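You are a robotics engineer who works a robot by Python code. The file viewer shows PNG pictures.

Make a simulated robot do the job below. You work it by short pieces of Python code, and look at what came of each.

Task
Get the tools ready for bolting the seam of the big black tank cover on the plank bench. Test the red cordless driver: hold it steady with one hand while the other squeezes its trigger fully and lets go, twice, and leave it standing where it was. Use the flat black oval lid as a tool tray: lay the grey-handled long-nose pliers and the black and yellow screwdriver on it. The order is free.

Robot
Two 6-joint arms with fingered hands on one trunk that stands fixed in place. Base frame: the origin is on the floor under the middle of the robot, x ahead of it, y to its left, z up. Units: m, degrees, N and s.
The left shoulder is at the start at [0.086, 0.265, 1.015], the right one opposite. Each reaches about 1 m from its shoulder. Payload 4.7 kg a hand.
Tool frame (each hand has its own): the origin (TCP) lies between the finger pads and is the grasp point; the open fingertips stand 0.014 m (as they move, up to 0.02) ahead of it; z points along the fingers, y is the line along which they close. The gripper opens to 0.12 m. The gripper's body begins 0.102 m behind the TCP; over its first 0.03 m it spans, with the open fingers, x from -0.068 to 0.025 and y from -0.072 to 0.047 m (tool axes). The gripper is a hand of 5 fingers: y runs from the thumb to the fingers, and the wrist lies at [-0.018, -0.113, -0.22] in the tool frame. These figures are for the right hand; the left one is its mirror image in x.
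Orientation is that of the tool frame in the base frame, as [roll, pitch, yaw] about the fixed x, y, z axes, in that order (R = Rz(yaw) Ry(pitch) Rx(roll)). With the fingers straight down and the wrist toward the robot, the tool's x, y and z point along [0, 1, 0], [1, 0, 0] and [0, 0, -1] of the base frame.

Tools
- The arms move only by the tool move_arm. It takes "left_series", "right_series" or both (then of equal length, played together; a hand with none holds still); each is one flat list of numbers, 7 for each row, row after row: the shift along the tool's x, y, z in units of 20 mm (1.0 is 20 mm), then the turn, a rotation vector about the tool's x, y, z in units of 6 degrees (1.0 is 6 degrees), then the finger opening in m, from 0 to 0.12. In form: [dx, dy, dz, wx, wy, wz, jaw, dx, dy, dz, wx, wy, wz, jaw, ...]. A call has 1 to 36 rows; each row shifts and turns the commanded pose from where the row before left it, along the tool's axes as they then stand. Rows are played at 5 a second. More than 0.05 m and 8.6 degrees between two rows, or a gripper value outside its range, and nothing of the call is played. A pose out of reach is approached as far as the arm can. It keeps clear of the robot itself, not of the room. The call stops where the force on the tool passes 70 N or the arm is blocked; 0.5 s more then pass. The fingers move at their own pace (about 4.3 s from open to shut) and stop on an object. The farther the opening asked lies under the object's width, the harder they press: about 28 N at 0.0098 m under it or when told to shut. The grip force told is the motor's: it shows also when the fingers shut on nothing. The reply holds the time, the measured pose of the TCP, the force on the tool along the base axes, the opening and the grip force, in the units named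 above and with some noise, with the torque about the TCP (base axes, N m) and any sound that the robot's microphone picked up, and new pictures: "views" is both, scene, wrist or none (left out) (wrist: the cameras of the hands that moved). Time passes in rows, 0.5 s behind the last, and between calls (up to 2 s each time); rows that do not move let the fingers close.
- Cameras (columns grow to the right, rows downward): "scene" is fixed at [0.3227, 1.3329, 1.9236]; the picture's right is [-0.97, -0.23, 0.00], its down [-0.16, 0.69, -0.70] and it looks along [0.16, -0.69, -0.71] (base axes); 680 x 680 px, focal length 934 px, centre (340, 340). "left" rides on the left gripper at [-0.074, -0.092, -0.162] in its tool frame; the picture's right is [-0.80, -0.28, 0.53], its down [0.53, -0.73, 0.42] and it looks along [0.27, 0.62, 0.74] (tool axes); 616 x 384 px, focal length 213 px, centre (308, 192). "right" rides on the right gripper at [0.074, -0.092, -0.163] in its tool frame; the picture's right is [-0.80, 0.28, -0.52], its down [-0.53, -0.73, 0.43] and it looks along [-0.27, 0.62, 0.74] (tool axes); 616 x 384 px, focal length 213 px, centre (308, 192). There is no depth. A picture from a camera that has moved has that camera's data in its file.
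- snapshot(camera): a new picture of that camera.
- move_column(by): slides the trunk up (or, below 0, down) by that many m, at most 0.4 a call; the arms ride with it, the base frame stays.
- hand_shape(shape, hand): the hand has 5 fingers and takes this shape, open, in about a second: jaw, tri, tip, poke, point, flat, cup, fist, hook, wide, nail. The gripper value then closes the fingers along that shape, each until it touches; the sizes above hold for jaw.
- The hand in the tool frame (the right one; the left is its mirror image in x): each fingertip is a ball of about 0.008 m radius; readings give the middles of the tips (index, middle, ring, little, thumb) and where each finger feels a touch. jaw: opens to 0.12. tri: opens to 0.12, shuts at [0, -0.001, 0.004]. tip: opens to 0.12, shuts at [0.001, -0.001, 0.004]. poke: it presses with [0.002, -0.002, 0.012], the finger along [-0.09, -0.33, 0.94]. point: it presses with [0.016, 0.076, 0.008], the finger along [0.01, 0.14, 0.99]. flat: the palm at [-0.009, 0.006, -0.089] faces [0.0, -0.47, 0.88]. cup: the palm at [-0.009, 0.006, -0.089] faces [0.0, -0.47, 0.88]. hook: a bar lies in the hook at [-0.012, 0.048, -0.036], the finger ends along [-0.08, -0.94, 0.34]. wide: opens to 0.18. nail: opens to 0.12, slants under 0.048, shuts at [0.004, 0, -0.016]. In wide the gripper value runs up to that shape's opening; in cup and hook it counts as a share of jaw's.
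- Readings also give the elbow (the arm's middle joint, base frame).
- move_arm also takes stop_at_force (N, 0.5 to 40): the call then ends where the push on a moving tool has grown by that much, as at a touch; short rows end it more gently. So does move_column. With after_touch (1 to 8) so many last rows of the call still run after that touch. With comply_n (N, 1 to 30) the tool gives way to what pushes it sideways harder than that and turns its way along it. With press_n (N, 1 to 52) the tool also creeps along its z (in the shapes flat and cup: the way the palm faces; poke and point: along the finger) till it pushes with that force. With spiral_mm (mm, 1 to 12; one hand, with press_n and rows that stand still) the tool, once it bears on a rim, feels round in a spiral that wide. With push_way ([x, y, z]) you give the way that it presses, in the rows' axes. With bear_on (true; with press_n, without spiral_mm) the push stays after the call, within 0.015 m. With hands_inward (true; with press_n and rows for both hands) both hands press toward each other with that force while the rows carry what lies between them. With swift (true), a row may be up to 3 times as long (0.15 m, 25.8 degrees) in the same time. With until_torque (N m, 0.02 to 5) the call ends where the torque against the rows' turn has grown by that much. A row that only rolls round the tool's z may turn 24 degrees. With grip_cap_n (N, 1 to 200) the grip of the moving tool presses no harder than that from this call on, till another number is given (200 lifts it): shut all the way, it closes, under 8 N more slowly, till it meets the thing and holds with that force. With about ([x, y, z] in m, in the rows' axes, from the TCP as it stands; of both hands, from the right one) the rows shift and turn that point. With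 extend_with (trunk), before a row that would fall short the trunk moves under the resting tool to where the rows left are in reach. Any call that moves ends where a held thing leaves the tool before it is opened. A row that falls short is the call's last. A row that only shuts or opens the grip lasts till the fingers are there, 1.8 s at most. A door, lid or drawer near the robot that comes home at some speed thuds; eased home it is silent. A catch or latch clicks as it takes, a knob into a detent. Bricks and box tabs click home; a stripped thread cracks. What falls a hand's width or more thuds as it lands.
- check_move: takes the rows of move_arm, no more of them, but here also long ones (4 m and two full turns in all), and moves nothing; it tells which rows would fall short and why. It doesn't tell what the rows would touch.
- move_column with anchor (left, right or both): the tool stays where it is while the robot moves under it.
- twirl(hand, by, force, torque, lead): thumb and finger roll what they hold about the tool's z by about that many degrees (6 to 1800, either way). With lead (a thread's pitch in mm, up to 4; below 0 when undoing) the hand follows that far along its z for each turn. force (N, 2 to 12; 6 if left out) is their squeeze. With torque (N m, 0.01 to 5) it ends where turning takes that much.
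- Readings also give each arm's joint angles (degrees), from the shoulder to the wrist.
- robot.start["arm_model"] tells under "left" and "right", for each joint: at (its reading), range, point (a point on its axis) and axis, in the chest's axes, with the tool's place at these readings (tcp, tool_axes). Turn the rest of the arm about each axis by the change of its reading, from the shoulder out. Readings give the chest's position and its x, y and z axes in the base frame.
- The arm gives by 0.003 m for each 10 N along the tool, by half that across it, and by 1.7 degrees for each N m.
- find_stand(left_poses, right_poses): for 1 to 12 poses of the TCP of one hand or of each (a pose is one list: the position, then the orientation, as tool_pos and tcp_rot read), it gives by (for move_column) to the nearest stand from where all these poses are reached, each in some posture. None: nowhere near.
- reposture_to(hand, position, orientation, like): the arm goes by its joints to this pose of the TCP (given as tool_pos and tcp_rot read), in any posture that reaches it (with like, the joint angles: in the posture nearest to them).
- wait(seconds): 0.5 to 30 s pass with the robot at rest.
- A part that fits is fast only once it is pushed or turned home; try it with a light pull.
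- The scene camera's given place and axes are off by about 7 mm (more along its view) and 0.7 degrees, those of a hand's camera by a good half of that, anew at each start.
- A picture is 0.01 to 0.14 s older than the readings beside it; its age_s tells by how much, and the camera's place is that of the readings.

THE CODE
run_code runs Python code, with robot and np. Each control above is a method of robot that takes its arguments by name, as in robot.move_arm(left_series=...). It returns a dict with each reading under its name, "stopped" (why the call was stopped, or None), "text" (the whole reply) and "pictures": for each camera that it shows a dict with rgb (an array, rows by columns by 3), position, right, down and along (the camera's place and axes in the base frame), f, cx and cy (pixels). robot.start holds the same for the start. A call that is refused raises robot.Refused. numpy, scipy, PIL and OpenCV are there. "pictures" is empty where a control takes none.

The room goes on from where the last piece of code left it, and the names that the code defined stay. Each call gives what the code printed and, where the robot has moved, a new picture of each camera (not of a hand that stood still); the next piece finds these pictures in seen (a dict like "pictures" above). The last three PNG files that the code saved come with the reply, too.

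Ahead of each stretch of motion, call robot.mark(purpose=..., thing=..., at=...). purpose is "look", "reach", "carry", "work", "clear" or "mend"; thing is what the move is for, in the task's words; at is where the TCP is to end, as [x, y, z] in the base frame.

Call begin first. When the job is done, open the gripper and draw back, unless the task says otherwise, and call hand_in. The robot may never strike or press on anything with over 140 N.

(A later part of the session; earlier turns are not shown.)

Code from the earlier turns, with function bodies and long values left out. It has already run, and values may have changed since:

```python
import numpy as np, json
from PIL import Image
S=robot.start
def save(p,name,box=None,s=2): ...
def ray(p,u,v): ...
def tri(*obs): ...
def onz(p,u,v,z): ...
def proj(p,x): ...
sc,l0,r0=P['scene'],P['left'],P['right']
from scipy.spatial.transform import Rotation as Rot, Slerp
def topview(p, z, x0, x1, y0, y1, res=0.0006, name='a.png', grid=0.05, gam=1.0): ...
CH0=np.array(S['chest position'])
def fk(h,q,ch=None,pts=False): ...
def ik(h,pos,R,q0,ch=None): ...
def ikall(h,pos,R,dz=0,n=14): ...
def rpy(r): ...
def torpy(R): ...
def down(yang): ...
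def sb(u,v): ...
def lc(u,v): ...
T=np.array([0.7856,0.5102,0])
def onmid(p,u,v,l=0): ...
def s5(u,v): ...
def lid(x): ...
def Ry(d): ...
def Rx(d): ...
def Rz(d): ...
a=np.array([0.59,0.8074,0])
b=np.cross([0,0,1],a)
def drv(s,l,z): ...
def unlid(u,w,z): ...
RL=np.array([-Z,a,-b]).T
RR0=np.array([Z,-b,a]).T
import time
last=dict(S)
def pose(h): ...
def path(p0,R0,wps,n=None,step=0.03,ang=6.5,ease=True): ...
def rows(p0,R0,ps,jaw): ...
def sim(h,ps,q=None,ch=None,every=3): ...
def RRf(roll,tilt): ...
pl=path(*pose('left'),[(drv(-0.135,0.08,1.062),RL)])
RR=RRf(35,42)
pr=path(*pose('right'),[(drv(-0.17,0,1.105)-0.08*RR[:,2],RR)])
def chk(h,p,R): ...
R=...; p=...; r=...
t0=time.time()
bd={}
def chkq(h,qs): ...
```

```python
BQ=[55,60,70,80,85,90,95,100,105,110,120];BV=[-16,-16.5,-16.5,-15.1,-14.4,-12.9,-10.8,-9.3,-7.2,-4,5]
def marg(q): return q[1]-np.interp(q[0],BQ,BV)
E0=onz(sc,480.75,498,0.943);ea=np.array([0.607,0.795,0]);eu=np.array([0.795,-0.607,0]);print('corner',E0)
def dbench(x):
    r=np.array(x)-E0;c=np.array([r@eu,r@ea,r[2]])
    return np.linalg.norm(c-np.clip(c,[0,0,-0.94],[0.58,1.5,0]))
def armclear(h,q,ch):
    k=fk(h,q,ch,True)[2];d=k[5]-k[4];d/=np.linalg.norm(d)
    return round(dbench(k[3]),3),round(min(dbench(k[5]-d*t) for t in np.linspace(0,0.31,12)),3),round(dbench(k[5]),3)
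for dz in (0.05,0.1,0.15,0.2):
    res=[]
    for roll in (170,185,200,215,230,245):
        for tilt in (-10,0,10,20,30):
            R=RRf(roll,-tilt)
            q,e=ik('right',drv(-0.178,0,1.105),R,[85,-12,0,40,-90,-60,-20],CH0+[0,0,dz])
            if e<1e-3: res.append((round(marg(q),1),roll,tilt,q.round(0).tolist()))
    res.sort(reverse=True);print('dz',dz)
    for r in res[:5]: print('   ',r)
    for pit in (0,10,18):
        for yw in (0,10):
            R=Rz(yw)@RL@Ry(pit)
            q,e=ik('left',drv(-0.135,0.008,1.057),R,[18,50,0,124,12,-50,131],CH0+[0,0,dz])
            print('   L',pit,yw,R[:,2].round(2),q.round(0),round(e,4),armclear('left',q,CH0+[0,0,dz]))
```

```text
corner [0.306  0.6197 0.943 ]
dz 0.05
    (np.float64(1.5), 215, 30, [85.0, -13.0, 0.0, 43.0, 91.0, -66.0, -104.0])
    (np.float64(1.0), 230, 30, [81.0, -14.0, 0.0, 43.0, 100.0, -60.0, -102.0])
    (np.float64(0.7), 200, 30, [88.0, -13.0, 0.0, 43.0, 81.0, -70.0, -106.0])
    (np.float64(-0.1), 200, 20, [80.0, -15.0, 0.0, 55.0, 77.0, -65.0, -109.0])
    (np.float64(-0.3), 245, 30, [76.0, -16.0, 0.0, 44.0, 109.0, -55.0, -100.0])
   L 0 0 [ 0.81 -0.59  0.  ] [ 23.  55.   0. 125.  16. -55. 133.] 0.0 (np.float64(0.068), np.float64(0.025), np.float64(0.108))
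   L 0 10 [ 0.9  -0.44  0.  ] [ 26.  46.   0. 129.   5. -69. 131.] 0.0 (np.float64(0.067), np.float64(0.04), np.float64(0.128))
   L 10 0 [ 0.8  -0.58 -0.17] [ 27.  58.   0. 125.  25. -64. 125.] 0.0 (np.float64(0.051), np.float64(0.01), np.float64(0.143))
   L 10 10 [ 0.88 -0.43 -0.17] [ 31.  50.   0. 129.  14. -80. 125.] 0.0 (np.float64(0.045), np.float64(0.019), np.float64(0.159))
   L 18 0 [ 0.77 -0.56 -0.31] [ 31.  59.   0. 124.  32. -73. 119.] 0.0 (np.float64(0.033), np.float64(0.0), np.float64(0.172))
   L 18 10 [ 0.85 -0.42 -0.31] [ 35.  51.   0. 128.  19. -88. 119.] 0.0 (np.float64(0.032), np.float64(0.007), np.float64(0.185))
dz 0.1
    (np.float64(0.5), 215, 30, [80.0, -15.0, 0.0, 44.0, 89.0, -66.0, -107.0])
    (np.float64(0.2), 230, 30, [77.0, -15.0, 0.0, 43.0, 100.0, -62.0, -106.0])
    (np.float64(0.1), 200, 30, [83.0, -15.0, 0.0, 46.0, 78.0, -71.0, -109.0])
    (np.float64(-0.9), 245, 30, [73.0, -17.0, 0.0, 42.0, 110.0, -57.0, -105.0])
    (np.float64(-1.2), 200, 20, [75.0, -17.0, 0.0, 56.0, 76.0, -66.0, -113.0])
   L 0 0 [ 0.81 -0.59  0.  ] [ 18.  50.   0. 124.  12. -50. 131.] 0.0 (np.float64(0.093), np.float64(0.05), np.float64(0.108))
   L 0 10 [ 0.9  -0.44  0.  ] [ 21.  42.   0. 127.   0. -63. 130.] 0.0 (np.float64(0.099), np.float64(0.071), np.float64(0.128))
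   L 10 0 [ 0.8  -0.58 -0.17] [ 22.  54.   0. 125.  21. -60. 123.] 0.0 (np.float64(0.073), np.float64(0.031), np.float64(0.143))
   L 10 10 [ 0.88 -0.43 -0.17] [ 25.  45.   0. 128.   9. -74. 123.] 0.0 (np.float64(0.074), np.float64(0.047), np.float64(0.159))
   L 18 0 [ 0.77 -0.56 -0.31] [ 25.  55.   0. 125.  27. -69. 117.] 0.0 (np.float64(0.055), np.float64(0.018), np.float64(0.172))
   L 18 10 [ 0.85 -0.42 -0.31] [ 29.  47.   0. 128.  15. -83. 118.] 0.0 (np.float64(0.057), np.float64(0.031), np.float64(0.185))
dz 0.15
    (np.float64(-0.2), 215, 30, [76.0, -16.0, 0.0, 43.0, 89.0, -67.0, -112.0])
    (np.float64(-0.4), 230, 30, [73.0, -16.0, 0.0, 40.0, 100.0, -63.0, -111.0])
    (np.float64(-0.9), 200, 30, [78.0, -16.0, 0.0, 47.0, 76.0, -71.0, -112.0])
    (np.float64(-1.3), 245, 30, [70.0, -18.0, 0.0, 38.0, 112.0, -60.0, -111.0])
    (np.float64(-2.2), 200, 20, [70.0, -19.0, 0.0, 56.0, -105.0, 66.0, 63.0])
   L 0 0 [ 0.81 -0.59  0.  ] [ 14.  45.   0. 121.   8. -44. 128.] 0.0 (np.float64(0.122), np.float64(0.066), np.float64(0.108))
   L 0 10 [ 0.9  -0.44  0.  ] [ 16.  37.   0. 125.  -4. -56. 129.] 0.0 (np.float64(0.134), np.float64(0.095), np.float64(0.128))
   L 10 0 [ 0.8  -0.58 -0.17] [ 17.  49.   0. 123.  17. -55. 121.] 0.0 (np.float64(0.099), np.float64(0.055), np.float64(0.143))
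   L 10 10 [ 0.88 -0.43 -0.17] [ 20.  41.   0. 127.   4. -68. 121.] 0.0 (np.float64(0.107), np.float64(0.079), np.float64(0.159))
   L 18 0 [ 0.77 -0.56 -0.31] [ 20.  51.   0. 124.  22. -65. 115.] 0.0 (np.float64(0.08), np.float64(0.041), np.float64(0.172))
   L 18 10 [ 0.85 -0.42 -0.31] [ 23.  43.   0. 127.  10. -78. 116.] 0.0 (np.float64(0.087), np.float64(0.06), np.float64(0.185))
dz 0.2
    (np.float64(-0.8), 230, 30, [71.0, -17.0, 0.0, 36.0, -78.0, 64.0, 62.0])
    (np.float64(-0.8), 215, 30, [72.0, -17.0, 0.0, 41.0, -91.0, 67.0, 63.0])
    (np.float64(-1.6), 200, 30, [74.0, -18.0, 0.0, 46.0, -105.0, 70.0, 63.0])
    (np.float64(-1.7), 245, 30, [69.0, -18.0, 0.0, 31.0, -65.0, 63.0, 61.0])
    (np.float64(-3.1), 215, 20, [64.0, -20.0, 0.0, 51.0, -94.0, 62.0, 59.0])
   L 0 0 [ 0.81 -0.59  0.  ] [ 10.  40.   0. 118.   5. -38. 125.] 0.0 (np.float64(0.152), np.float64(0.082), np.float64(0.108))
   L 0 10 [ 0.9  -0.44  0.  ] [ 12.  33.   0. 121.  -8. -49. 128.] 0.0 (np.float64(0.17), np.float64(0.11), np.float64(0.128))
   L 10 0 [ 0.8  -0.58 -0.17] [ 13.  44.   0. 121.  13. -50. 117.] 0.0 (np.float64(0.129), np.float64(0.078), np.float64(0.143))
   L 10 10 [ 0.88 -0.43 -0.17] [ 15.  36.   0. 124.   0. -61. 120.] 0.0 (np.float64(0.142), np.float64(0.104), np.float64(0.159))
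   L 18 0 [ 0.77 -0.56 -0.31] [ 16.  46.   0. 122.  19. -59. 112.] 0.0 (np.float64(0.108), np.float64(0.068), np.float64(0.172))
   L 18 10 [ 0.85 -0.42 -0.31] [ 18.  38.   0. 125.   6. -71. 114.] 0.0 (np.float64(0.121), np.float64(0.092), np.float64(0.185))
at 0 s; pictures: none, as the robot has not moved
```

```python
DZ=0.12;ch=CH0+[0,0,DZ]
for roll,tilt in ((205,30),(215,25),(215,30),(215,35),(225,35),(215,40)):
    R=RRf(roll,-tilt);p=drv(-0.177,0,1.105)-R@[-0.001,0,0.008]
    q,e=ik('right',p,R,[80,-15,0,44,89,-66,-107],ch);print(roll,tilt,q.round(1),round(e,4),round(marg(q),2), robot.find_stand(right_poses=[list(map(float,np.r_[p-[0,0,DZ],torpy(R)]))])['text'])
RR=RRf(215,-33);pR=drv(-0.177,0,1.105)-RR@[-0.001,0,0.008]
p0,R0=pose('right')
pr=path(p0+[0,0,DZ],R0,[(pR-0.06*RR[:,2],RR)]);sim('right',pr,ch=ch)
print(robot.check_move(right_series=rows(p0+[0,0,DZ],R0,pr+[(pR,RR),(pR+0.006*a,RR),(pR+0.012*a,RR),(pR+0.018*a,RR)],0.1))['text'],len(pr))
RLt=Rz(10)@RL
for s_,l_ in ((-0.135,0.004),(-0.145,0.035),(-0.15,0.06),(-0.16,0.08),(-0.18,0.08)):
    q,e=ik('left',drv(s_,l_,1.057),RLt,[18,50,0,124,12,-50,131],ch);print(s_,l_,q.round(0),round(e,4),armclear('left',q,ch))
qL,e=ik('left',drv(-0.155,0.065,1.06),RLt,[18,50,0,124,12,-50,131],ch)
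q0=np.array(S['left_joint angles'])
for t in np.linspace(0,1,11):
    q=q0+(qL-q0)*t;p,R,k=fk('left',q,ch,True);print(round(t,1),p.round(3),R[:,2].round(2),k[3].round(2),k[5].round(2),armclear('left',q,ch))
print(chkq('left',[q0+(qL-q0)*t for t in np.linspace(0,1,25)[1:]]))
```

```text
205 30 [  78.9  -15.     0.    48.    80.4  -69.9 -108. ] 0.0 0.23 by: 0.0
215 25 [  72.9  -16.4    0.    52.3   85.6  -64.  -108. ] 0.0 -0.35 by: -0.1
215 30 [  77.   -15.     0.    46.5   87.9  -66.9 -107.1] 0.0 0.52 by: None
215 35 [  81.8  -13.7    0.    38.7   90.8  -69.9 -107.5] 0.0 1.18 by: None
225 35 [  79.9  -13.9    0.    36.8   98.7  -67.6 -107.3] 0.0 1.2 by: None
215 40 [  88.5  -12.4    0.    26.8   95.   -73.3 -110.5] 0.0 0.95 by: None
0 [0.709 0.124 1.297] [ 109.   -4.    0.   49.    7. -115.   32.] err 0.0003 elb [ 0.46 -0.06  1.27] wr [0.59 0.1  1.52]
3 [0.703 0.148 1.276] [  99.   -7.    0.   68.    7. -112.   24.] err 0.0 elb [ 0.47 -0.06  1.19] wr [0.56 0.09 1.47]
6 [0.697 0.175 1.252] [  90.  -10.    0.   81.   10. -103.   13.] err 0.0 elb [ 0.47 -0.06  1.12] wr [0.54 0.07 1.42]
9 [0.69  0.202 1.229] [ 82. -12.   0.  89.  17. -92.  -1.] err 0.0 elb [ 0.46 -0.07  1.06] wr [0.55 0.05 1.36]
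12 [0.684 0.228 1.205] [ 74. -13.   0.  90.  29. -81. -18.] err 0.0 elb [ 0.45 -0.07  1.02] wr [0.57 0.03 1.3 ]
15 [0.677 0.255 1.182] [ 70. -13.   0.  86.  46. -72. -39.] err 0.0 elb [ 0.45 -0.08  0.99] wr [0.6  0.03 1.25]
18 [0.671 0.281 1.159] [ 70. -13.   0.  76.  66. -68. -66.] err 0.0 elb [ 0.45 -0.09  0.99] wr [0.65 0.04 1.21]
21 [0.665 0.305 1.137] [ 73. -12.   0.  61.  84. -72. -92.] err 0.0 elb [ 0.46 -0.09  1.01] wr [0.69 0.06 1.18]
22 [0.664 0.309 1.135] [ 74. -12.   0.  59.  86. -73. -95.] err 0.0 elb [ 0.46 -0.08  1.01] wr [0.7  0.07 1.18]
every row is in reach
right fingertips at the last pose, as now bent (base frame): [[0.64, 0.41, 1.02], [0.654, 0.414, 1.034], [0.666, 0.413, 1.05], [0.675, 0.396, 1.071], [0.735, 0.343, 0.947]] 23
-0.135 0.004 [ 19.  39.   0. 126.  -2. -61. 129.] 0.0 (np.float64(0.114), np.float64(0.086), np.float64(0.128))
-0.145 0.035 [ 15.  44.   0. 130.  -1. -61. 133.] 0.0 (np.float64(0.116), np.float64(0.083), np.float64(0.136))
-0.15 0.06 [ 12.  49.   0. 133.  -1. -61. 138.] 0.0 (np.float64(0.13), np.float64(0.082), np.float64(0.14))
-0.16 0.08 [  9.  52.   0. 136.  -2. -62. 142.] 0.0 (np.float64(0.148), np.float64(0.087), np.float64(0.147))
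-0.18 0.08 [  9.  49.   0. 139.  -3. -65. 140.] 0.0 (np.float64(0.148), np.float64(0.098), np.float64(0.163))
0.0 [0.34  0.48  1.364] [ 0.  0. -1.] [-0.01  0.6   1.38] [0.23 0.5  1.58] (np.float64(0.543), np.float64(0.564), np.float64(0.658))
0.1 [0.405 0.507 1.318] [ 0.03 -0.03 -1.  ] [0.04 0.63 1.35] [0.28 0.51 1.53] (np.float64(0.492), np.float64(0.51), np.float64(0.599))
0.2 [0.465 0.524 1.269] [ 0.1  -0.07 -0.99] [0.08 0.65 1.32] [0.33 0.52 1.48] (np.float64(0.438), np.float64(0.453), np.float64(0.538))
0.3 [0.52  0.531 1.22 ] [ 0.19 -0.11 -0.98] [0.12 0.67 1.27] [0.37 0.53 1.42] (np.float64(0.382), np.float64(0.392), np.float64(0.476))
0.4 [0.568 0.528 1.175] [ 0.3  -0.17 -0.94] [0.15 0.68 1.22] [0.4  0.52 1.36] (np.float64(0.323), np.float64(0.329), np.float64(0.413))
0.5 [0.607 0.517 1.134] [ 0.43 -0.23 -0.87] [0.17 0.69 1.16] [0.42 0.52 1.29] (np.float64(0.263), np.float64(0.265), np.float64(0.351))
0.6 [0.637 0.499 1.102] [ 0.56 -0.31 -0.77] [0.19 0.68 1.1 ] [0.43 0.5  1.23] (np.float64(0.205), np.float64(0.199), np.float64(0.291))
0.7 [0.656 0.478 1.078] [ 0.68 -0.38 -0.63] [0.2  0.67 1.04] [0.43 0.49 1.18] (np.float64(0.153), np.float64(0.134), np.float64(0.237))
0.8 [0.663 0.456 1.063] [ 0.78 -0.43 -0.45] [0.2  0.65 0.98] [0.42 0.47 1.13] (np.float64(0.118), np.float64(0.075), np.float64(0.19))
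0.9 [0.658 0.437 1.058] [ 0.86 -0.46 -0.23] [0.19 0.62 0.92] [0.41 0.44 1.08] (np.float64(0.116), np.float64(0.052), np.float64(0.158))
1.0 [0.642 0.423 1.06 ] [ 0.9  -0.44 -0.  ] [0.18 0.59 0.86] [0.39 0.42 1.04] (np.float64(0.133), np.float64(0.083), np.float64(0.145))
every row is in reach
left fingertips at the last pose, as now bent (base frame): [[0.675, 0.481, 0.948], [0.675, 0.481, 0.928], [0.671, 0.484, 0.908], [0.651, 0.492, 0.89], [0.613, 0.359, 0.941]]
at 0 s; pictures: scene
```

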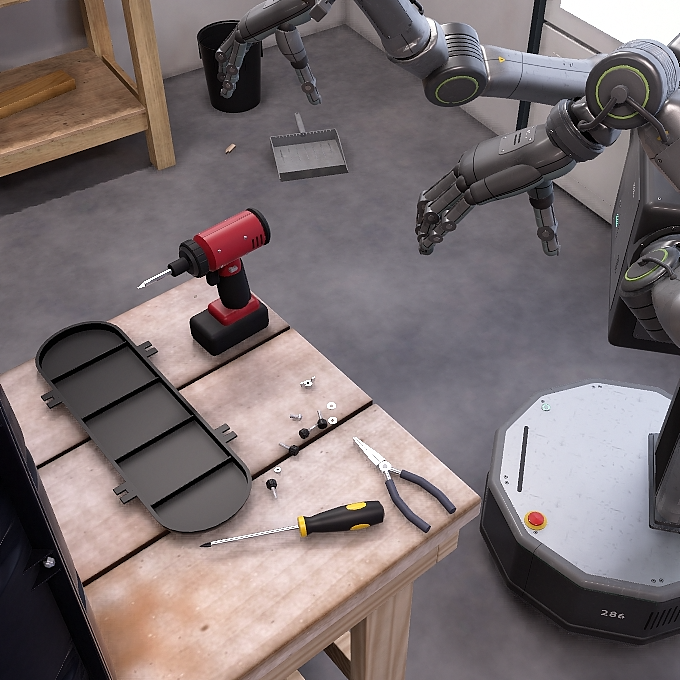

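```python
RR=RRf(215,-35);pR=drv(-0.177,0,1.105)-RR@[-0.001,0,0.008]
p0,R0=pose('right')
pr=path(p0+[0,0,DZ],R0,[(pR-0.06*RR[:,2],RR)])
print(len(pr),robot.check_move(right_series=rows(p0+[0,0,DZ],R0,pr+[(pR+d*a,RR) for d in np.arange(0,0.05,0.005)],0.1))['text'])
qL,e=ik('left',drv(-0.155,0.07,1.06),RLt,[18,50,0,124,12,-50,131],ch)
def qpath(t):
    q=q0+(qL-q0)*t;q[0]-=9*np.sin(np.pi*t**2.2);q[3]+=2*np.sin(np.pi*t**2.2);return q
for t in np.linspace(0,1,21)[8:]:
    q=qpath(t);p,R,k=fk('left',q,ch,True);print(round(t,2),p.round(3),'s,l',round((p-T)@a,3),round((p-T)@b,3),R[:,2].round(2),[float(x) for x in armclear('left',q,ch)],'little z',(p+R@[0.06,0.06,-0.01])[2].round(3))
```

```text
23 right hand would fall short: row 29, 30, 31, 32, 33 (row 29: the arm would meet the robot's body; short by 0.006 m and 0.0 degrees; no clear posture reaches the last pose from here; with extend_with the robot looks for a place from which the rows are in reach)
right fingertips at the last pose, as now bent (base frame): [[0.656, 0.431, 1.021], [0.671, 0.436, 1.034], [0.683, 0.436, 1.05], [0.693, 0.419, 1.072], [0.752, 0.366, 0.948]]
0.4 [0.56  0.534 1.143] s,l -0.114 0.196 [ 0.25 -0.16 -0.96] [0.324, 0.325, 0.391] little z 1.145
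0.45 [0.577 0.531 1.112] s,l -0.106 0.181 [ 0.3  -0.19 -0.94] [0.295, 0.291, 0.354] little z 1.111
0.5 [0.591 0.526 1.083] s,l -0.102 0.167 [ 0.35 -0.22 -0.91] [0.267, 0.257, 0.317] little z 1.078
0.55 [0.602 0.519 1.055] s,l -0.101 0.154 [ 0.41 -0.25 -0.88] [0.241, 0.222, 0.281] little z 1.047
0.6 [0.61  0.511 1.031] s,l -0.103 0.142 [ 0.47 -0.29 -0.84] [0.217, 0.188, 0.246] little z 1.017
0.65 [0.616 0.502 1.011] s,l -0.107 0.132 [ 0.53 -0.32 -0.78] [0.196, 0.156, 0.215] little z 0.992
0.7 [0.62  0.491 0.996] s,l -0.113 0.123 [ 0.59 -0.36 -0.72] [0.18, 0.127, 0.188] little z 0.971
0.75 [0.624 0.481 0.988] s,l -0.119 0.113 [ 0.66 -0.39 -0.64] [0.169, 0.101, 0.166] little z 0.957
0.8 [0.627 0.469 0.988] s,l -0.126 0.104 [ 0.73 -0.42 -0.55] [0.162, 0.082, 0.151] little z 0.95
0.85 [0.631 0.458 0.995] s,l -0.133 0.094 [ 0.79 -0.43 -0.43] [0.157, 0.071, 0.142] little z 0.951
0.9 [0.634 0.447 1.011] s,l -0.14 0.085 [ 0.84 -0.45 -0.3 ] [0.152, 0.069, 0.139] little z 0.96
0.95 [0.637 0.436 1.033] s,l -0.147 0.076 [ 0.88 -0.45 -0.16] [0.145, 0.075, 0.14] little z 0.977
1.0 [0.638 0.426 1.06 ] s,l -0.155 0.07 [ 0.9  -0.44 -0.  ] [0.137, 0.083, 0.145] little z 1.0
at 0 s; pictures: scene
```

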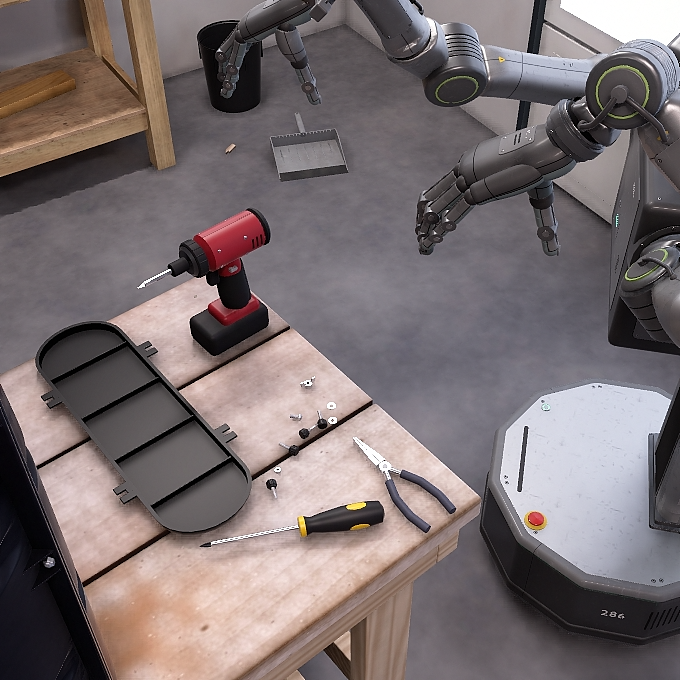

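```python
DZ=0.16;ch=CH0+[0,0,DZ]
pr=path(p0+[0,0,DZ],R0,[(pR-0.06*RR[:,2],RR)])
print(len(pr),robot.check_move(right_series=rows(p0+[0,0,DZ],R0,pr+[(pR+d*a,RR) for d in np.arange(0,0.05,0.005)],0.1))['text'])
def jpath(h,qa,pa,Ra,pb,Rb,qguess,ch,n,dip=4,pw=1.0,show=True):
    qb,e=ik(h,pb,Rb,qguess,ch);qa=np.array(qa,float)
    p,R,k=fk(h,qa,ch,True);wv=R.T@(k[5]-p);off=pa-(k[5]-Ra@wv)
    sl=Slerp([0,1],Rot.from_matrix([Ra,Rb]))
    w=np.ones(n);w[0]=w[-1]=0.35;w[1]=w[-2]=0.7;out=[];qq=qa
    for i,t in enumerate(np.minimum(np.cumsum(w)/w.sum(),1)):
        q=qa+(qb-qa)*t;q[0]-=dip*np.sin(np.pi*t**2.5)
        wr=fk(h,q,ch,True)[2][5];R=sl(t**pw).as_matrix();p=wr-R@wv+off*(1-t);out.append((p,R))
        if show and i%2==1:
            q[4:]=qq[4:];qq,e=ik(h,wr-R@wv,R,q,ch)
            print(i,p.round(3),'s,l',round((p-T)@a,3),round((p-T)@b,3),qq.round(0),round(e,4),[float(x) for x in armclear(h,q,ch)],'little z',(p+R@[0.06,0.06,-0.01])[2].round(3))
    return out
pl0,Rl0=pose('left')
pl=jpath('left',q0,pl0+[0,0,DZ],Rl0,drv(-0.15,0.075,1.062),RLt,[18,50,0,124,12,-50,131],ch,26)
print(robot.check_move(left_series=rows(pl0+[0,0,DZ],Rl0,pl,0.1))['text'])
```

```text
23 right hand would fall short: row 28, 29, 30, 31, 32, 33 (row 28: the arm would meet the robot's body; short by 0.003 m and 0.0 degrees; no clear posture reaches the last pose from here; with extend_with the robot looks for a place from which the rows are in reach)
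right fingertips at the last pose, as now bent (base frame): [[0.656, 0.431, 0.981], [0.671, 0.436, 0.994], [0.684, 0.436, 1.01], [0.693, 0.419, 1.032], [0.752, 0.366, 0.908]]
1 [0.38  0.482 1.386] s,l -0.262 0.311 [ 44. 126.   0. 104. 124. -85.  28.] 0.0 [0.554, 0.574, 0.671] little z 1.394
3 [0.444 0.48  1.353] s,l -0.226 0.258 [ 41. 120.   0. 107. 116. -78.  38.] 0.0 [0.51, 0.528, 0.619] little z 1.358
5 [0.502 0.477 1.319] s,l -0.194 0.21 [ 38. 113.   0. 109. 107. -71.  47.] 0.0 [0.464, 0.479, 0.565] little z 1.319
7 [0.552 0.474 1.282] s,l -0.167 0.167 [ 34. 106.   0. 112.  97. -64.  58.] 0.0 [0.415, 0.427, 0.508] little z 1.277
9 [0.594 0.469 1.245] s,l -0.146 0.131 [ 30.  99.   0. 114.  85. -59.  69.] 0.0 [0.365, 0.372, 0.45] little z 1.234
11 [0.626 0.465 1.207] s,l -0.131 0.102 [ 26.  92.   0. 116.  72. -55.  80.] 0.0 [0.314, 0.316, 0.39] little z 1.19
13 [0.649 0.461 1.171] s,l -0.121 0.081 [ 22.  85.   0. 119.  59. -52.  92.] 0.0 [0.264, 0.257, 0.33] little z 1.147
15 [0.661 0.457 1.137] s,l -0.117 0.069 [ 18.  78.   0. 121.  45. -51. 103.] 0.0 [0.218, 0.2, 0.273] little z 1.106
17 [0.665 0.452 1.107] s,l -0.118 0.064 [ 14.  72.   0. 124.  32. -50. 113.] 0.0 [0.181, 0.146, 0.22] little z 1.069
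19 [0.661 0.448 1.084] s,l -0.124 0.064 [ 11.  65.   0. 126.  19. -50. 123.] 0.0 [0.159, 0.1, 0.178] little z 1.039
21 [0.653 0.443 1.069] s,l -0.133 0.067 [  8.  58.   0. 129.   9. -52. 131.] 0.0 [0.154, 0.077, 0.151] little z 1.018
23 [0.642 0.437 1.062] s,l -0.144 0.072 [  7.  51.   0. 131.  -1. -54. 137.] 0.0 [0.161, 0.087, 0.142] little z 1.005
25 [0.637 0.433 1.062] s,l -0.15 0.075 [  6.  47.   0. 132.  -5. -56. 140.] 0.0 [0.165, 0.101, 0.143] little z 1.002
every row is in reach
left fingertips at the last pose, as now bent (base frame): [[0.669, 0.491, 0.91], [0.67, 0.49, 0.89], [0.666, 0.493, 0.87], [0.646, 0.501, 0.852], [0.608, 0.368, 0.903]]
at 0 s; pictures: scene
```

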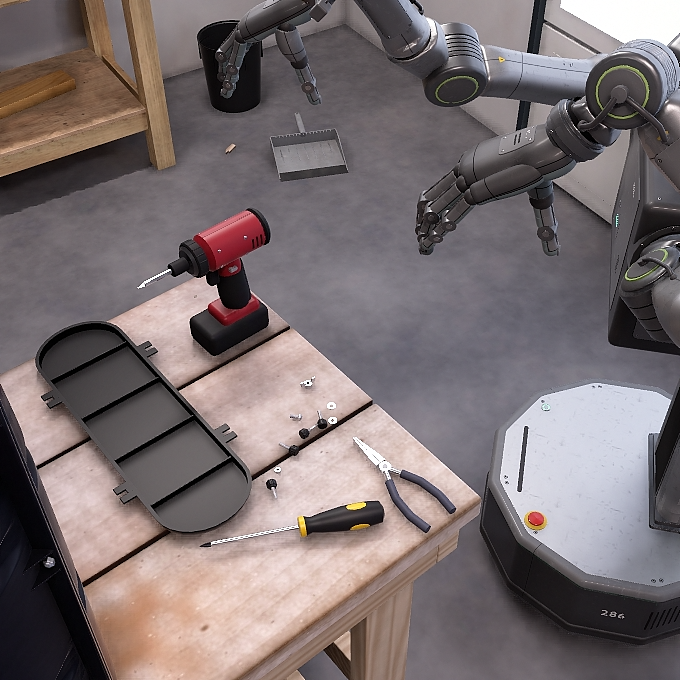

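```python
def upd(r,keys=('tool_pos','tcp_rot','force','ft_torque','grip_width','grip_force'),full=True):
    last.update(r)
    print(r['text'] if full else ('stopped',r['stopped'],{k:v for k,v in r.items() if any(k.endswith(x) for x in keys)}))
    return r
def mark(p,t,at): robot.mark(purpose=p,thing=t,at=[float(x) for x in at])
mark('reach','red cordless driver',pR)
upd(robot.move_column(by=DZ),full=False)
upd(robot.hand_shape(shape='tri',hand='right'),full=False)
upd(robot.hand_shape(shape='tip',hand='left'))
ch=np.array(last['chest position'])
pl=jpath('left',last['left_joint angles'],*pose('left'),drv(-0.148,0.08,1.062),RLt,[18,50,0,124,12,-50,131],ch,26,show=False)
pr=path(*pose('right'),[(pR-0.055*RR[:,2],RR)],n=26)
LS=rows(*pose('left'),pl,0.092);RS=rows(*pose('right'),pr,0.092)
print(robot.check_move(left_series=LS,right_series=RS)['text'])
for X in (LS,RS):
    X=np.reshape(X,(-1,7));print(np.linalg.norm(X[:,:3],axis=1).max()*.02,np.linalg.norm(X[:,3:6],axis=1).max()*6)
```

```text
('stopped', None, {'left_tool_pos': [0.3431, 0.4812, 1.4007], 'left_tcp_rot': [-179.9, 0.1, 90.1], 'left_force': [0.5, 0.6, 0.0], 'left_ft_torque': [0.0, 0.0, -0.01], 'left_grip_width': 0.1195, 'left_grip_force': 0.0, 'right_tool_pos': [0.7116, 0.1221, 1.3387], 'right_tcp_rot': [-179.9, 0.0, 90.0], 'right_force': [0.4, 0.4, 0.5], 'right_ft_torque': [0.01, 0.01, 0.02], 'right_grip_width': 0.1194, 'right_grip_force': 0.1})
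('stopped', None, {'left_tool_pos': [0.343, 0.4811, 1.4006], 'left_tcp_rot': [-179.9, 0.1, 90.1], 'left_force': [0.0, 0.4, -0.7], 'left_ft_torque': [-0.02, -0.02, 0.0], 'left_grip_width': 0.1195, 'left_grip_force': 0.1, 'right_tool_pos': [0.7117, 0.1223, 1.3389], 'right_tcp_rot': [-179.9, 0.0, 89.9], 'right_force': [-0.4, 0.2, 0.5], 'right_ft_torque': [0.03, 0.02, 0.03], 'right_grip_width': 0.1183, 'right_grip_force': 0.0})
t: 4.5
left_tool_pos: [0.3429, 0.4811, 1.4009]
left_tcp_rot: [-179.9, 0.1, 90.1]
left_force: [0.6, 0.1, 0.4]
left_ft_torque: [0.01, 0.0, 0.01]
left_grip_width: 0.114
left_grip_force: 0.0
left_shape: tip
left_fingertips: [[0.0007, 0.0674, 0.0036], [0.0108, -0.0044, -0.0508], [0.0303, -0.0075, -0.0631], [0.0432, -0.0108, -0.0672], [-0.0001, -0.0689, 0.0018]]
left_joint angles: [46.3, 130.1, 0.0, 103.3, 127.3, -89.6, 23.1]
left_elbow: [-0.0131, 0.6006, 1.4266]
right_tool_pos: [0.7116, 0.1224, 1.3389]
right_tcp_rot: [-179.9, 0.0, 90.0]
right_force: [0.4, -0.1, -0.2]
right_ft_torque: [0.01, 0.0, 0.01]
right_grip_width: 0.1183
right_grip_force: 0.0
right_shape: tri
right_fingertips: [[0.0102, 0.0674, 0.0043], [-0.0101, 0.0672, 0.0057], [-0.0301, -0.0087, -0.066], [-0.0437, -0.0094, -0.0738], [-0.0006, -0.0688, 0.0019]]
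right_joint angles: [110.5, -3.3, 0.0, 47.3, 7.5, -115.8, 33.4]
right_elbow: [0.454, -0.0618, 1.314]
trunk travel left (down, up): [-0.645, 0.295]
chest position: [0.0043, 0.0032, 1.1681]
chest axes: [[1.0, 0.0, -0.0031], [0.0, 1.0, -0.0028], [0.0031, 0.0028, 1.0]]
every row is in reach
left fingertips at the last pose, as now bent (base frame): [[0.666, 0.496, 1.064], [0.583, 0.456, 1.053], [0.572, 0.458, 1.034], [0.565, 0.459, 1.021], [0.605, 0.374, 1.064]]
right fingertips at the last pose, as now bent (base frame): [[0.613, 0.346, 1.165], [0.628, 0.351, 1.178], [0.678, 0.257, 1.181], [0.687, 0.253, 1.193], [0.711, 0.28, 1.094]]
0.03644930476850312 4.4049920928220025
0.01176796095786399 5.542883041909305
at 5 s; pictures: scene, right, left
```

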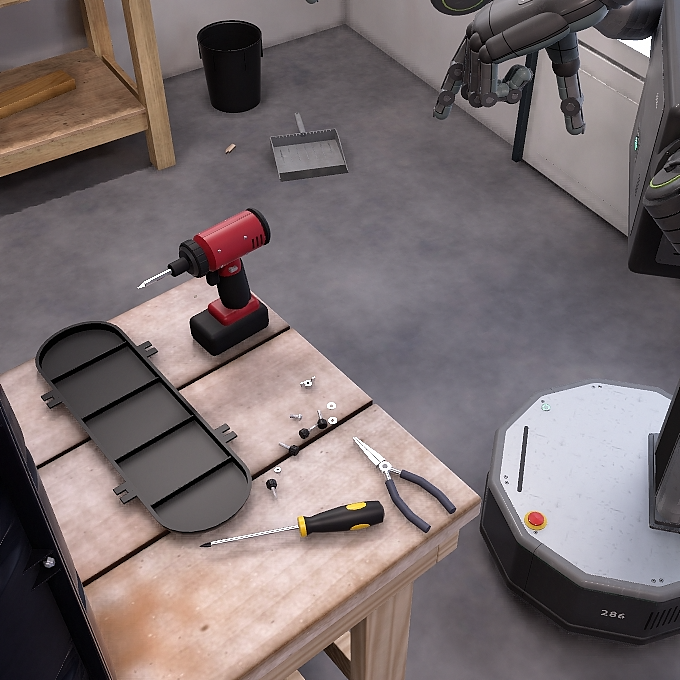

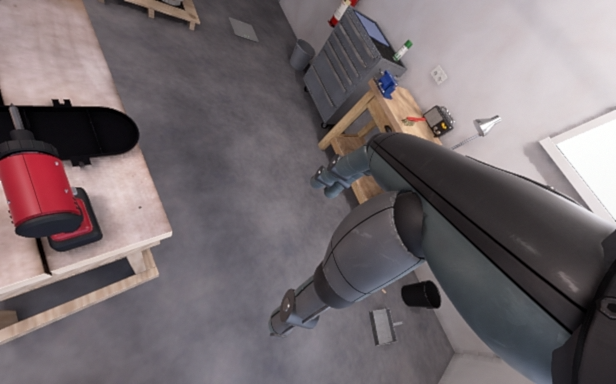

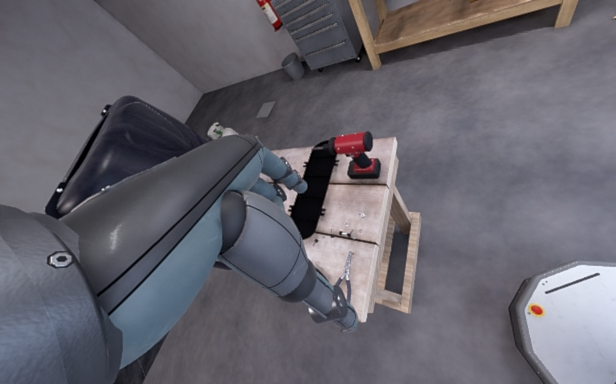

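```python
V1=dict(seen);St1=dict(last)
def ontool(p,u,v,h,ax,val,st=None):
    st=st or last;P_,R_=np.array(st[h+'_tool_pos']),rpy(st[h+'_tcp_rot'])
    o,d=ray(p,u,v);o=R_.T@(o-P_);d=R_.T@d;return (o+d*(val-o[ax])/d[ax]).round(4)
save(V1['scene'],'c.png',(410,0,630,150),6)
mark('reach','red cordless driver',pr[-1][0])
upd(robot.move_arm(left_series=LS,right_series=RS))
print(pl[-1][0],pr[-1][0])
```

```text
t: 10.0
left_tool_pos: [0.6432, 0.4602, 1.1865]
left_tcp_rot: [161.2, 44.0, 109.2]
left_force: [-0.2, -0.5, 0.1]
left_ft_torque: [0.02, 0.02, 0.02]
left_grip_width: 0.0895
left_grip_force: 0.0
left_shape: tip
left_fingertips: [[0.0008, 0.0538, 0.0052], [0.0095, -0.0038, -0.0564], [0.0297, -0.0078, -0.066], [0.0427, -0.0098, -0.0733], [-0.0002, -0.0557, 0.0036]]
left_joint angles: [-13.7, 132.5, 0.0, 115.6, 8.3, -11.4, 171.0]
left_elbow: [0.1411, 0.5858, 1.4437]
left hand out of reach, approached as far as the arm can: row 14 (row 14: joint 6 at its end (1 is at the shoulder); short by 0.017 m and 4.0 degrees)
right_tool_pos: [0.6847, 0.2241, 1.2284]
right_tcp_rot: [142.7, 10.9, 148.5]
right_force: [-0.3, 1.1, -0.2]
right_ft_torque: [-0.01, -0.01, -0.04]
right_grip_width: 0.0903
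right_grip_force: 0.0
right_shape: tri
right_fingertips: [[0.0094, 0.0543, 0.0044], [-0.0103, 0.054, 0.0053], [-0.0305, -0.0087, -0.0659], [-0.0429, -0.0098, -0.0732], [0.0001, -0.0545, 0.0023]]
right_joint angles: [73.5, -14.2, 0.0, 91.9, 26.1, -83.6, -14.8]
right_elbow: [0.4492, -0.0693, 1.0484]
left joints allow a turn about the tool's z of: [0.0, 0.0]
right joints allow a turn about the tool's z of: [0.0, -100.0]
trunk travel left (down, up): [-0.645, 0.295]
chest position: [0.004, 0.0039, 1.1686]
chest axes: [[1.0, 0.0, -0.0039], [0.0, 1.0, -0.0027], [0.0039, 0.0027, 1.0]]
[0.6337 0.438  1.0619] [0.6667 0.3132 1.1339]
at 10 s; pictures: scene, right, left, c.png
```

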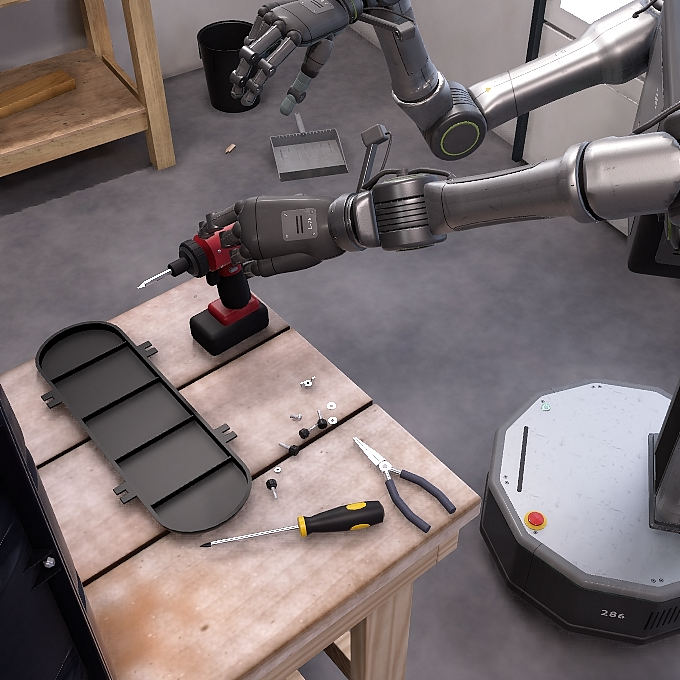

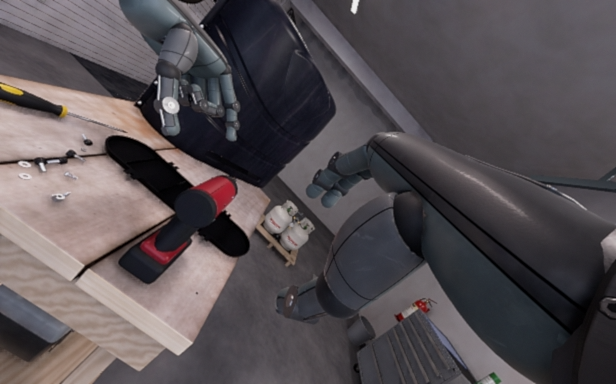

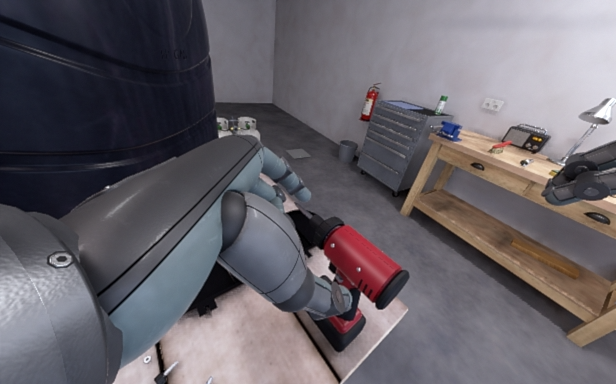

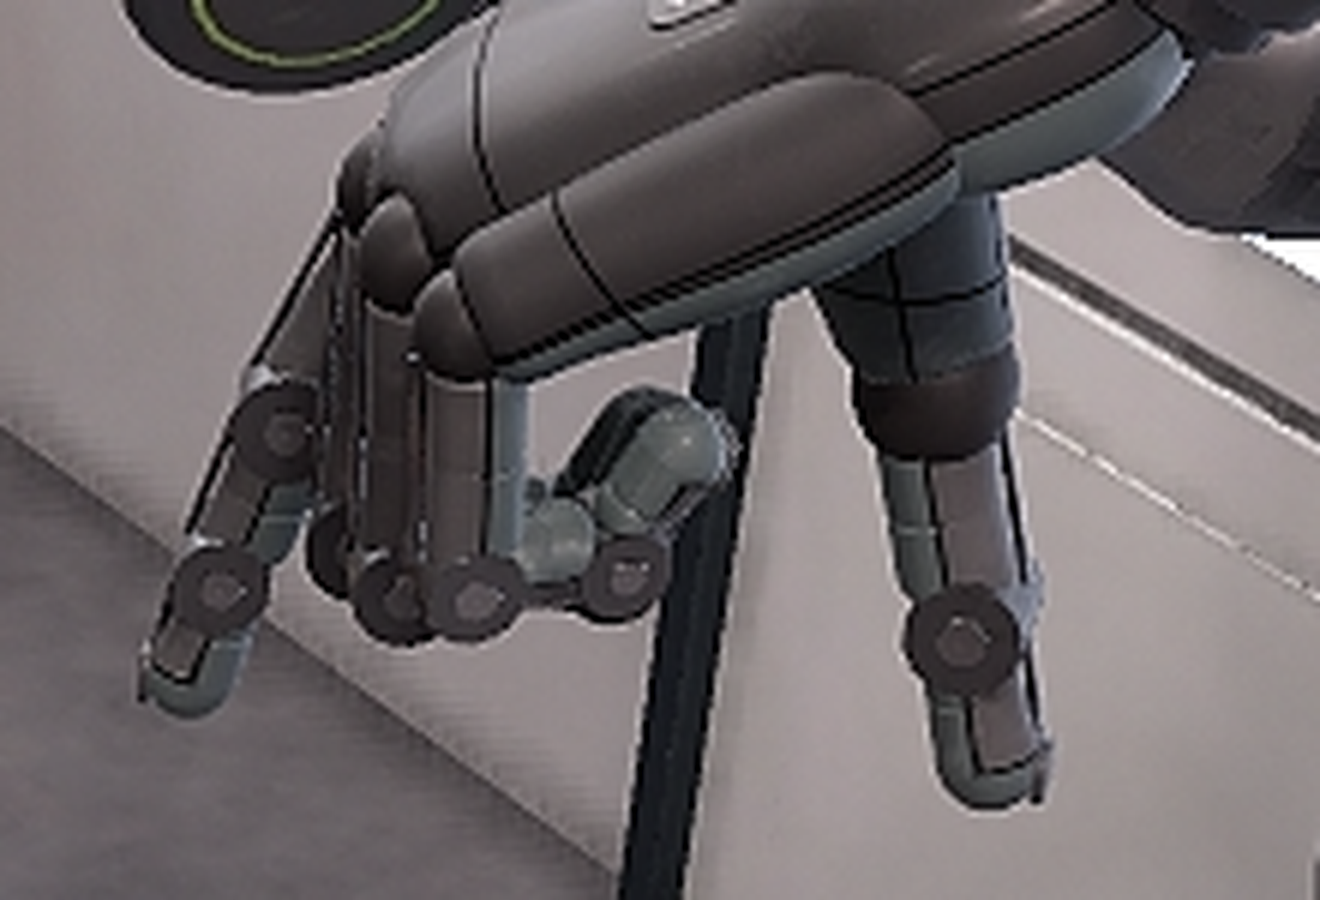

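```python
V2=dict(seen);St2=dict(last);ch=np.array(last['chest position'])
for pit in (0,10,20):
    for yw in (0,10):
        R=Rz(yw)@RL@Ry(pit)
        for g in ([-40,140,0,120,0,20,170],[-40,140,0,120,-150,-20,-20],[-40,140,0,120,150,-20,20]):
            q,e=ik('left',drv(-0.135,0.006,1.057),R,g,ch);print(pit,yw,q.round(0),round(e,3))
qa=np.array(last['left_joint angles'])
for l_,z_ in ((0.08,1.062),):
    qb,e=ik('left',drv(-0.148,l_,z_),RLt,[18,50,0,124,12,-50,131],ch)
    for t in np.linspace(0,1,11):
        q=qa+(qb-qa)*t;p,R=fk('left',q,ch)
        print(round(t,1),p.round(3),'s,l',round((p-T)@a,3),round((p-T)@b,3),R[:,2].round(2),[float(x) for x in armclear('left',q,ch)],'little z',(p+R@[0.06,0.03,-0.04])[2].round(3))
for uv,x in (((185,665),0.0),((985,755),0),((350,598),0.011),((400,643),0.03),((480,640),0.045)):
    print(ontool(V1['scene'],410+uv[0]/6,uv[1]/6,'left',0,x,St1))
```

```text
0 0 [ 13.  44.   0. 121.   8. -43. 127.] 0.0
0 0 [  14.   47.    0.  119. -164.   42.  -55.] 0.016
0 0 [ 11.  34.   0. 118. 164.  36. -43.] 0.045
0 10 [ 15.  36.   0. 124.  -5. -55. 128.] 0.0
0 10 [  16.   48.    0.  122. -164.   53.  -54.] 0.043
0 10 [ 15.  30.   0. 123. 164.  52. -50.] 0.023
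10 0 [ 16.  47.   0. 123.  16. -54. 120.] 0.0
10 0 [ -46.  147.    0.  120.  -43.  -53. -101.] 0.078
10 0 [-46. 147.   0. 120. 137.  53.  79.] 0.078
10 10 [ 19.  40.   0. 126.   3. -67. 121.] 0.0
10 10 [ -25.  147.    0.  125. -164.   29.   38.] 0.14
10 10 [-44. 147.   0. 123. 147.  54.  74.] 0.092
20 0 [ 21.  50.   0. 123.  23. -66. 113.] 0.0
20 0 [ -43.  147.    0.  120.  -39.  -45. -107.] 0.071
20 0 [-43. 147.   0. 120. 141.  45.  73.] 0.072
20 10 [ 23.  42.   0. 127.  10. -79. 114.] 0.0
20 10 [ -26.  147.    0.  124. -164.   26.   33.] 0.122
20 10 [-41. 147.   0. 123. 151.  46.  68.] 0.086
0.0 [0.64  0.459 1.19 ] s,l -0.127 0.087 [ 0.52 -0.51 -0.68] [0.53, 0.359, 0.359] little z 1.183
0.1 [0.636 0.477 1.182] s,l -0.115 0.101 [ 0.59 -0.54 -0.61] [0.492, 0.331, 0.331] little z 1.17
0.2 [0.633 0.49  1.172] s,l -0.107 0.112 [ 0.64 -0.55 -0.53] [0.452, 0.3, 0.3] little z 1.153
0.3 [0.63  0.499 1.159] s,l -0.101 0.119 [ 0.7  -0.56 -0.45] [0.409, 0.269, 0.269] little z 1.135
0.4 [0.628 0.503 1.145] s,l -0.098 0.123 [ 0.74 -0.55 -0.38] [0.366, 0.237, 0.237] little z 1.115
0.5 [0.628 0.503 1.13 ] s,l -0.099 0.123 [ 0.78 -0.55 -0.3 ] [0.322, 0.207, 0.207] little z 1.095
0.6 [0.628 0.498 1.115] s,l -0.103 0.12 [ 0.82 -0.53 -0.23] [0.278, 0.176, 0.18] little z 1.074
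0.7 [0.629 0.489 1.1  ] s,l -0.109 0.114 [ 0.84 -0.51 -0.16] [0.238, 0.138, 0.158] little z 1.054
0.8 [0.63  0.476 1.086] s,l -0.119 0.105 [ 0.87 -0.49 -0.1 ] [0.204, 0.104, 0.143] little z 1.035
0.9 [0.632 0.459 1.073] s,l -0.132 0.094 [ 0.88 -0.47 -0.05] [0.181, 0.087, 0.138] little z 1.017
1.0 [0.634 0.438 1.062] s,l -0.148 0.08 [ 0.9  -0.44 -0.  ] [0.169, 0.099, 0.142] little z 1.002
[ 0.      0.0711 -0.0029]
[ 0.     -0.0649 -0.0041]
[ 0.011   0.0433 -0.026 ]
[ 0.03    0.0329 -0.0301]
[ 0.045   0.0193 -0.0414]
at 10 s; pictures: none, as the robot has not moved
```

```python
pL=drv(-0.148,0.075,1.062)
qb,e=ik('left',pL,RLt,qb,ch)
import warnings;warnings.filterwarnings('ignore')
RLp=RLt@Ry(3)
o=torpy(RLp);assert np.allclose(rpy(o),RLp,atol=2e-3)
mark('reach','trigger of the red cordless driver',pL)
r=upd(robot.reposture_to(hand='left',position=list(map(float,pL)),orientation=list(map(float,o)),like=list(map(float,qb))))
if r['stopped'] is None and np.linalg.norm(pose('left')[0]-pL)<0.01:
    pr=path(*pose('right'),[(pR-0.05*RR[:,2],RR)])
    mark('reach','red cordless driver',pr[-1][0])
    upd(robot.move_arm(right_series=rows(*pose('right'),pr,0.092)))
    print(pr[-1][0],torpy(RR))
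```

```text
Traceback (most recent call last):
  File "code19", line 8, in <module>
    r=upd(robot.reposture_to(hand='left',position=list(map(float,pL)),orientation=list(map(float,o)),like=list(map(float,qb))))
          ~~~~~~~~~~~~~~~~~~^^^^^^^^^^^^^^^^^^^^^^^^^^^^^^^^^^^^^^^^^^^^^^^^^^^^^^^^^^^^^^^^^^^^^^^^^^^^^^^^^^^^^^^^^^^^^^^^^^
Refused: it found no way there; nothing moved
at 10 s; pictures: scene
```

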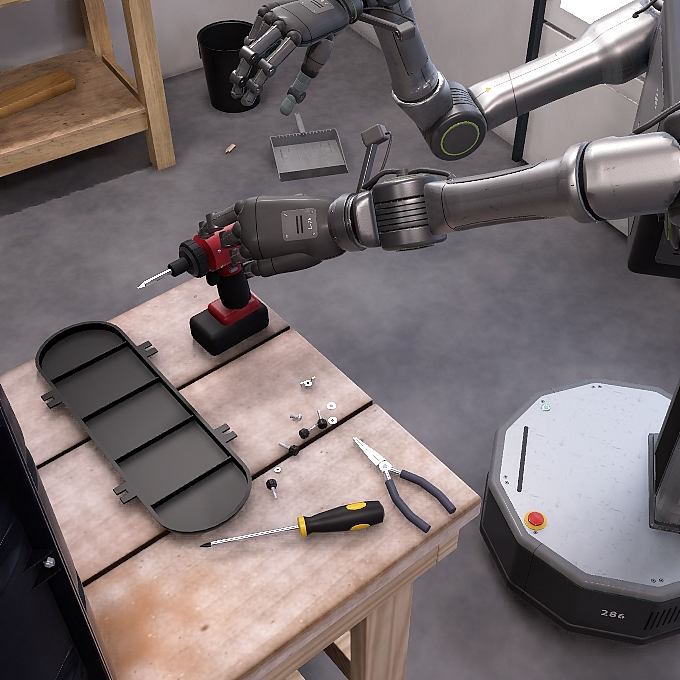

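```python
print(qb.round(1),o)
for t in (0.7,0.6,0.5):
    q=qa+(qb-qa)*t;p,R=fk('left',q,ch)
    mark('reach','trigger of the red cordless driver',p)
    try:
        r=upd(robot.reposture_to(hand='left',position=list(map(float,p)),orientation=list(map(float,torpy(R))),like=list(map(float,q))));print(t,q,p);break
    except robot.Refused as ex: print(t,ex)
```

```text
[  6.3  47.7   0.  131.9  -5.1 -55.4 140.5] [180.      87.     153.8429]
t: 15.6
left_tool_pos: [0.6334, 0.4908, 1.0978]
left_tcp_rot: [129.0, 75.7, 96.9]
left_force: [-0.1, -0.3, 0.0]
left_ft_torque: [-0.01, 0.04, 0.01]
left_grip_width: 0.092
left_grip_force: 0.0
left_shape: tip
left_fingertips: [[0.0008, 0.0538, 0.0052], [0.0095, -0.0038, -0.0564], [0.0297, -0.0078, -0.066], [0.0427, -0.0098, -0.0733], [-0.0002, -0.0557, 0.0036]]
left_joint angles: [-52.0, 145.5, 0.0, 124.4, 145.7, 77.2, 64.5]
left_elbow: [0.2794, 0.5455, 1.4063]
right_tool_pos: [0.6847, 0.2242, 1.2282]
right_tcp_rot: [142.8, 10.9, 148.5]
right_force: [-0.7, -0.2, -0.1]
right_ft_torque: [0.02, -0.02, -0.01]
right_grip_width: 0.0903
right_grip_force: 0.0
right_shape: tri
right_fingertips: [[0.0094, 0.0543, 0.0044], [-0.0103, 0.054, 0.0053], [-0.0305, -0.0087, -0.0659], [-0.0429, -0.0098, -0.0732], [0.0001, -0.0545, 0.0023]]
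right_joint angles: [73.5, -14.3, 0.0, 91.9, 26.0, -83.7, -14.8]
right_elbow: [0.4514, -0.0726, 1.0515]
trunk travel left (down, up): [-0.645, 0.295]
chest position: [0.0044, 0.0039, 1.1687]
chest axes: [[1.0, 0.0, -0.0042], [0.0, 1.0, -0.0027], [0.0042, 0.0027, 1.0]]
0.7 [  0.2669  73.1308   0.     127.0366  -1.0606 -42.2287 149.6479] [0.6311 0.4894 1.1004]
at 16 s; pictures: scene, left
```

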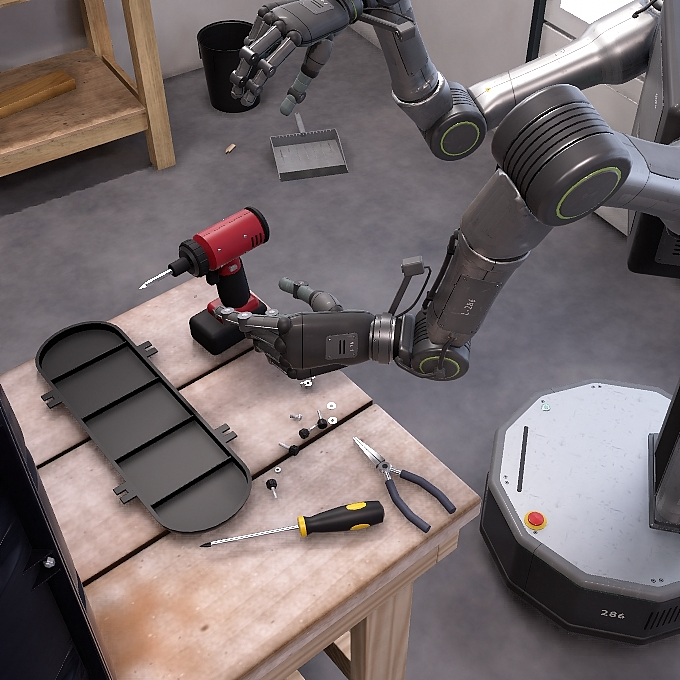

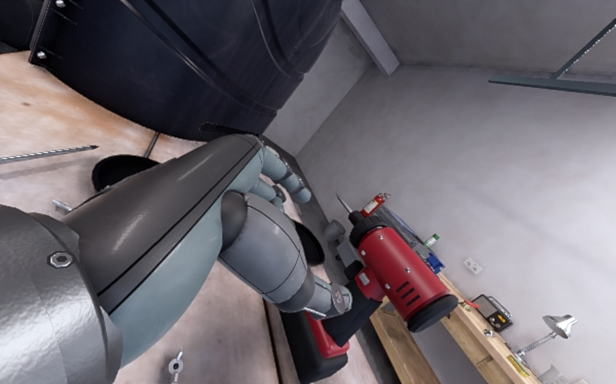

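```python
V3=dict(seen);St3=dict(last)
qc=np.array(last['left_joint angles'])
def todrv(p): return np.array([(p-T)@a,(p-T)@b,p[2]]).round(3)
for t in np.linspace(0,1,11):
    q=qa+(qc-qa)*t;p,R=fk('left',q,ch)
    print(round(t,1),p.round(3),'index',todrv(p+R@[0,0.054,0.005]),'thumb',todrv(p+R@[0,-0.055,0.004]))
A=Image.fromarray(V1['scene']['rgb']).crop((130,195,290,365)).resize((800,850),Image.LANCZOS)
B=Image.fromarray(V3['scene']['rgb']).crop((130,195,290,365)).resize((800,850),Image.LANCZOS)
Image.fromarray(np.hstack([A,B])).save('a.png')
r3=robot.snapshot(camera='right')['pictures']['right'];V3['right']=r3
A=Image.fromarray(V2['right']['rgb']).crop((100,150,260,300)).resize((800,750),Image.LANCZOS)
B=Image.fromarray(r3['rgb']).crop((100,150,260,300)).resize((800,750),Image.LANCZOS)
Image.fromarray(np.hstack([A,B])).save('b.png')
save(V3['left'],'c.png',(270,180,470,384),6)
```

```text
0.0 [0.64  0.459 1.19 ] index [-0.079  0.064  1.2  ] thumb [-0.178  0.104  1.175]
0.1 [0.611 0.431 1.14 ] index [-0.12   0.067  1.139] thumb [-0.217  0.116  1.135]
0.2 [0.583 0.399 1.11 ] index [-0.166  0.067  1.1  ] thumb [-0.258  0.125  1.113]
0.3 [0.562 0.367 1.098] index [-0.208  0.062  1.084] thumb [-0.293  0.127  1.108]
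0.4 [0.552 0.343 1.101] index [-0.237  0.052  1.084] thumb [-0.316  0.122  1.113]
0.5 [0.556 0.329 1.111] index [-0.246  0.041  1.096] thumb [-0.324  0.113  1.123]
0.6 [0.57  0.331 1.122] index [-0.235  0.031  1.11 ] thumb [-0.316  0.1    1.131]
0.7 [0.59  0.349 1.129] index [-0.203  0.029  1.122] thumb [-0.293  0.089  1.134]
0.8 [0.611 0.383 1.128] index [-0.158  0.04   1.127] thumb [-0.258  0.083  1.129]
0.9 [0.626 0.43  1.119] index [-0.106  0.067  1.123] thumb [-0.213  0.088  1.114]
1.0 [0.629 0.488 1.103] index [-0.057  0.111  1.113] thumb [-0.164  0.106  1.091]
at 16 s; pictures: a.png, b.png, c.png
```

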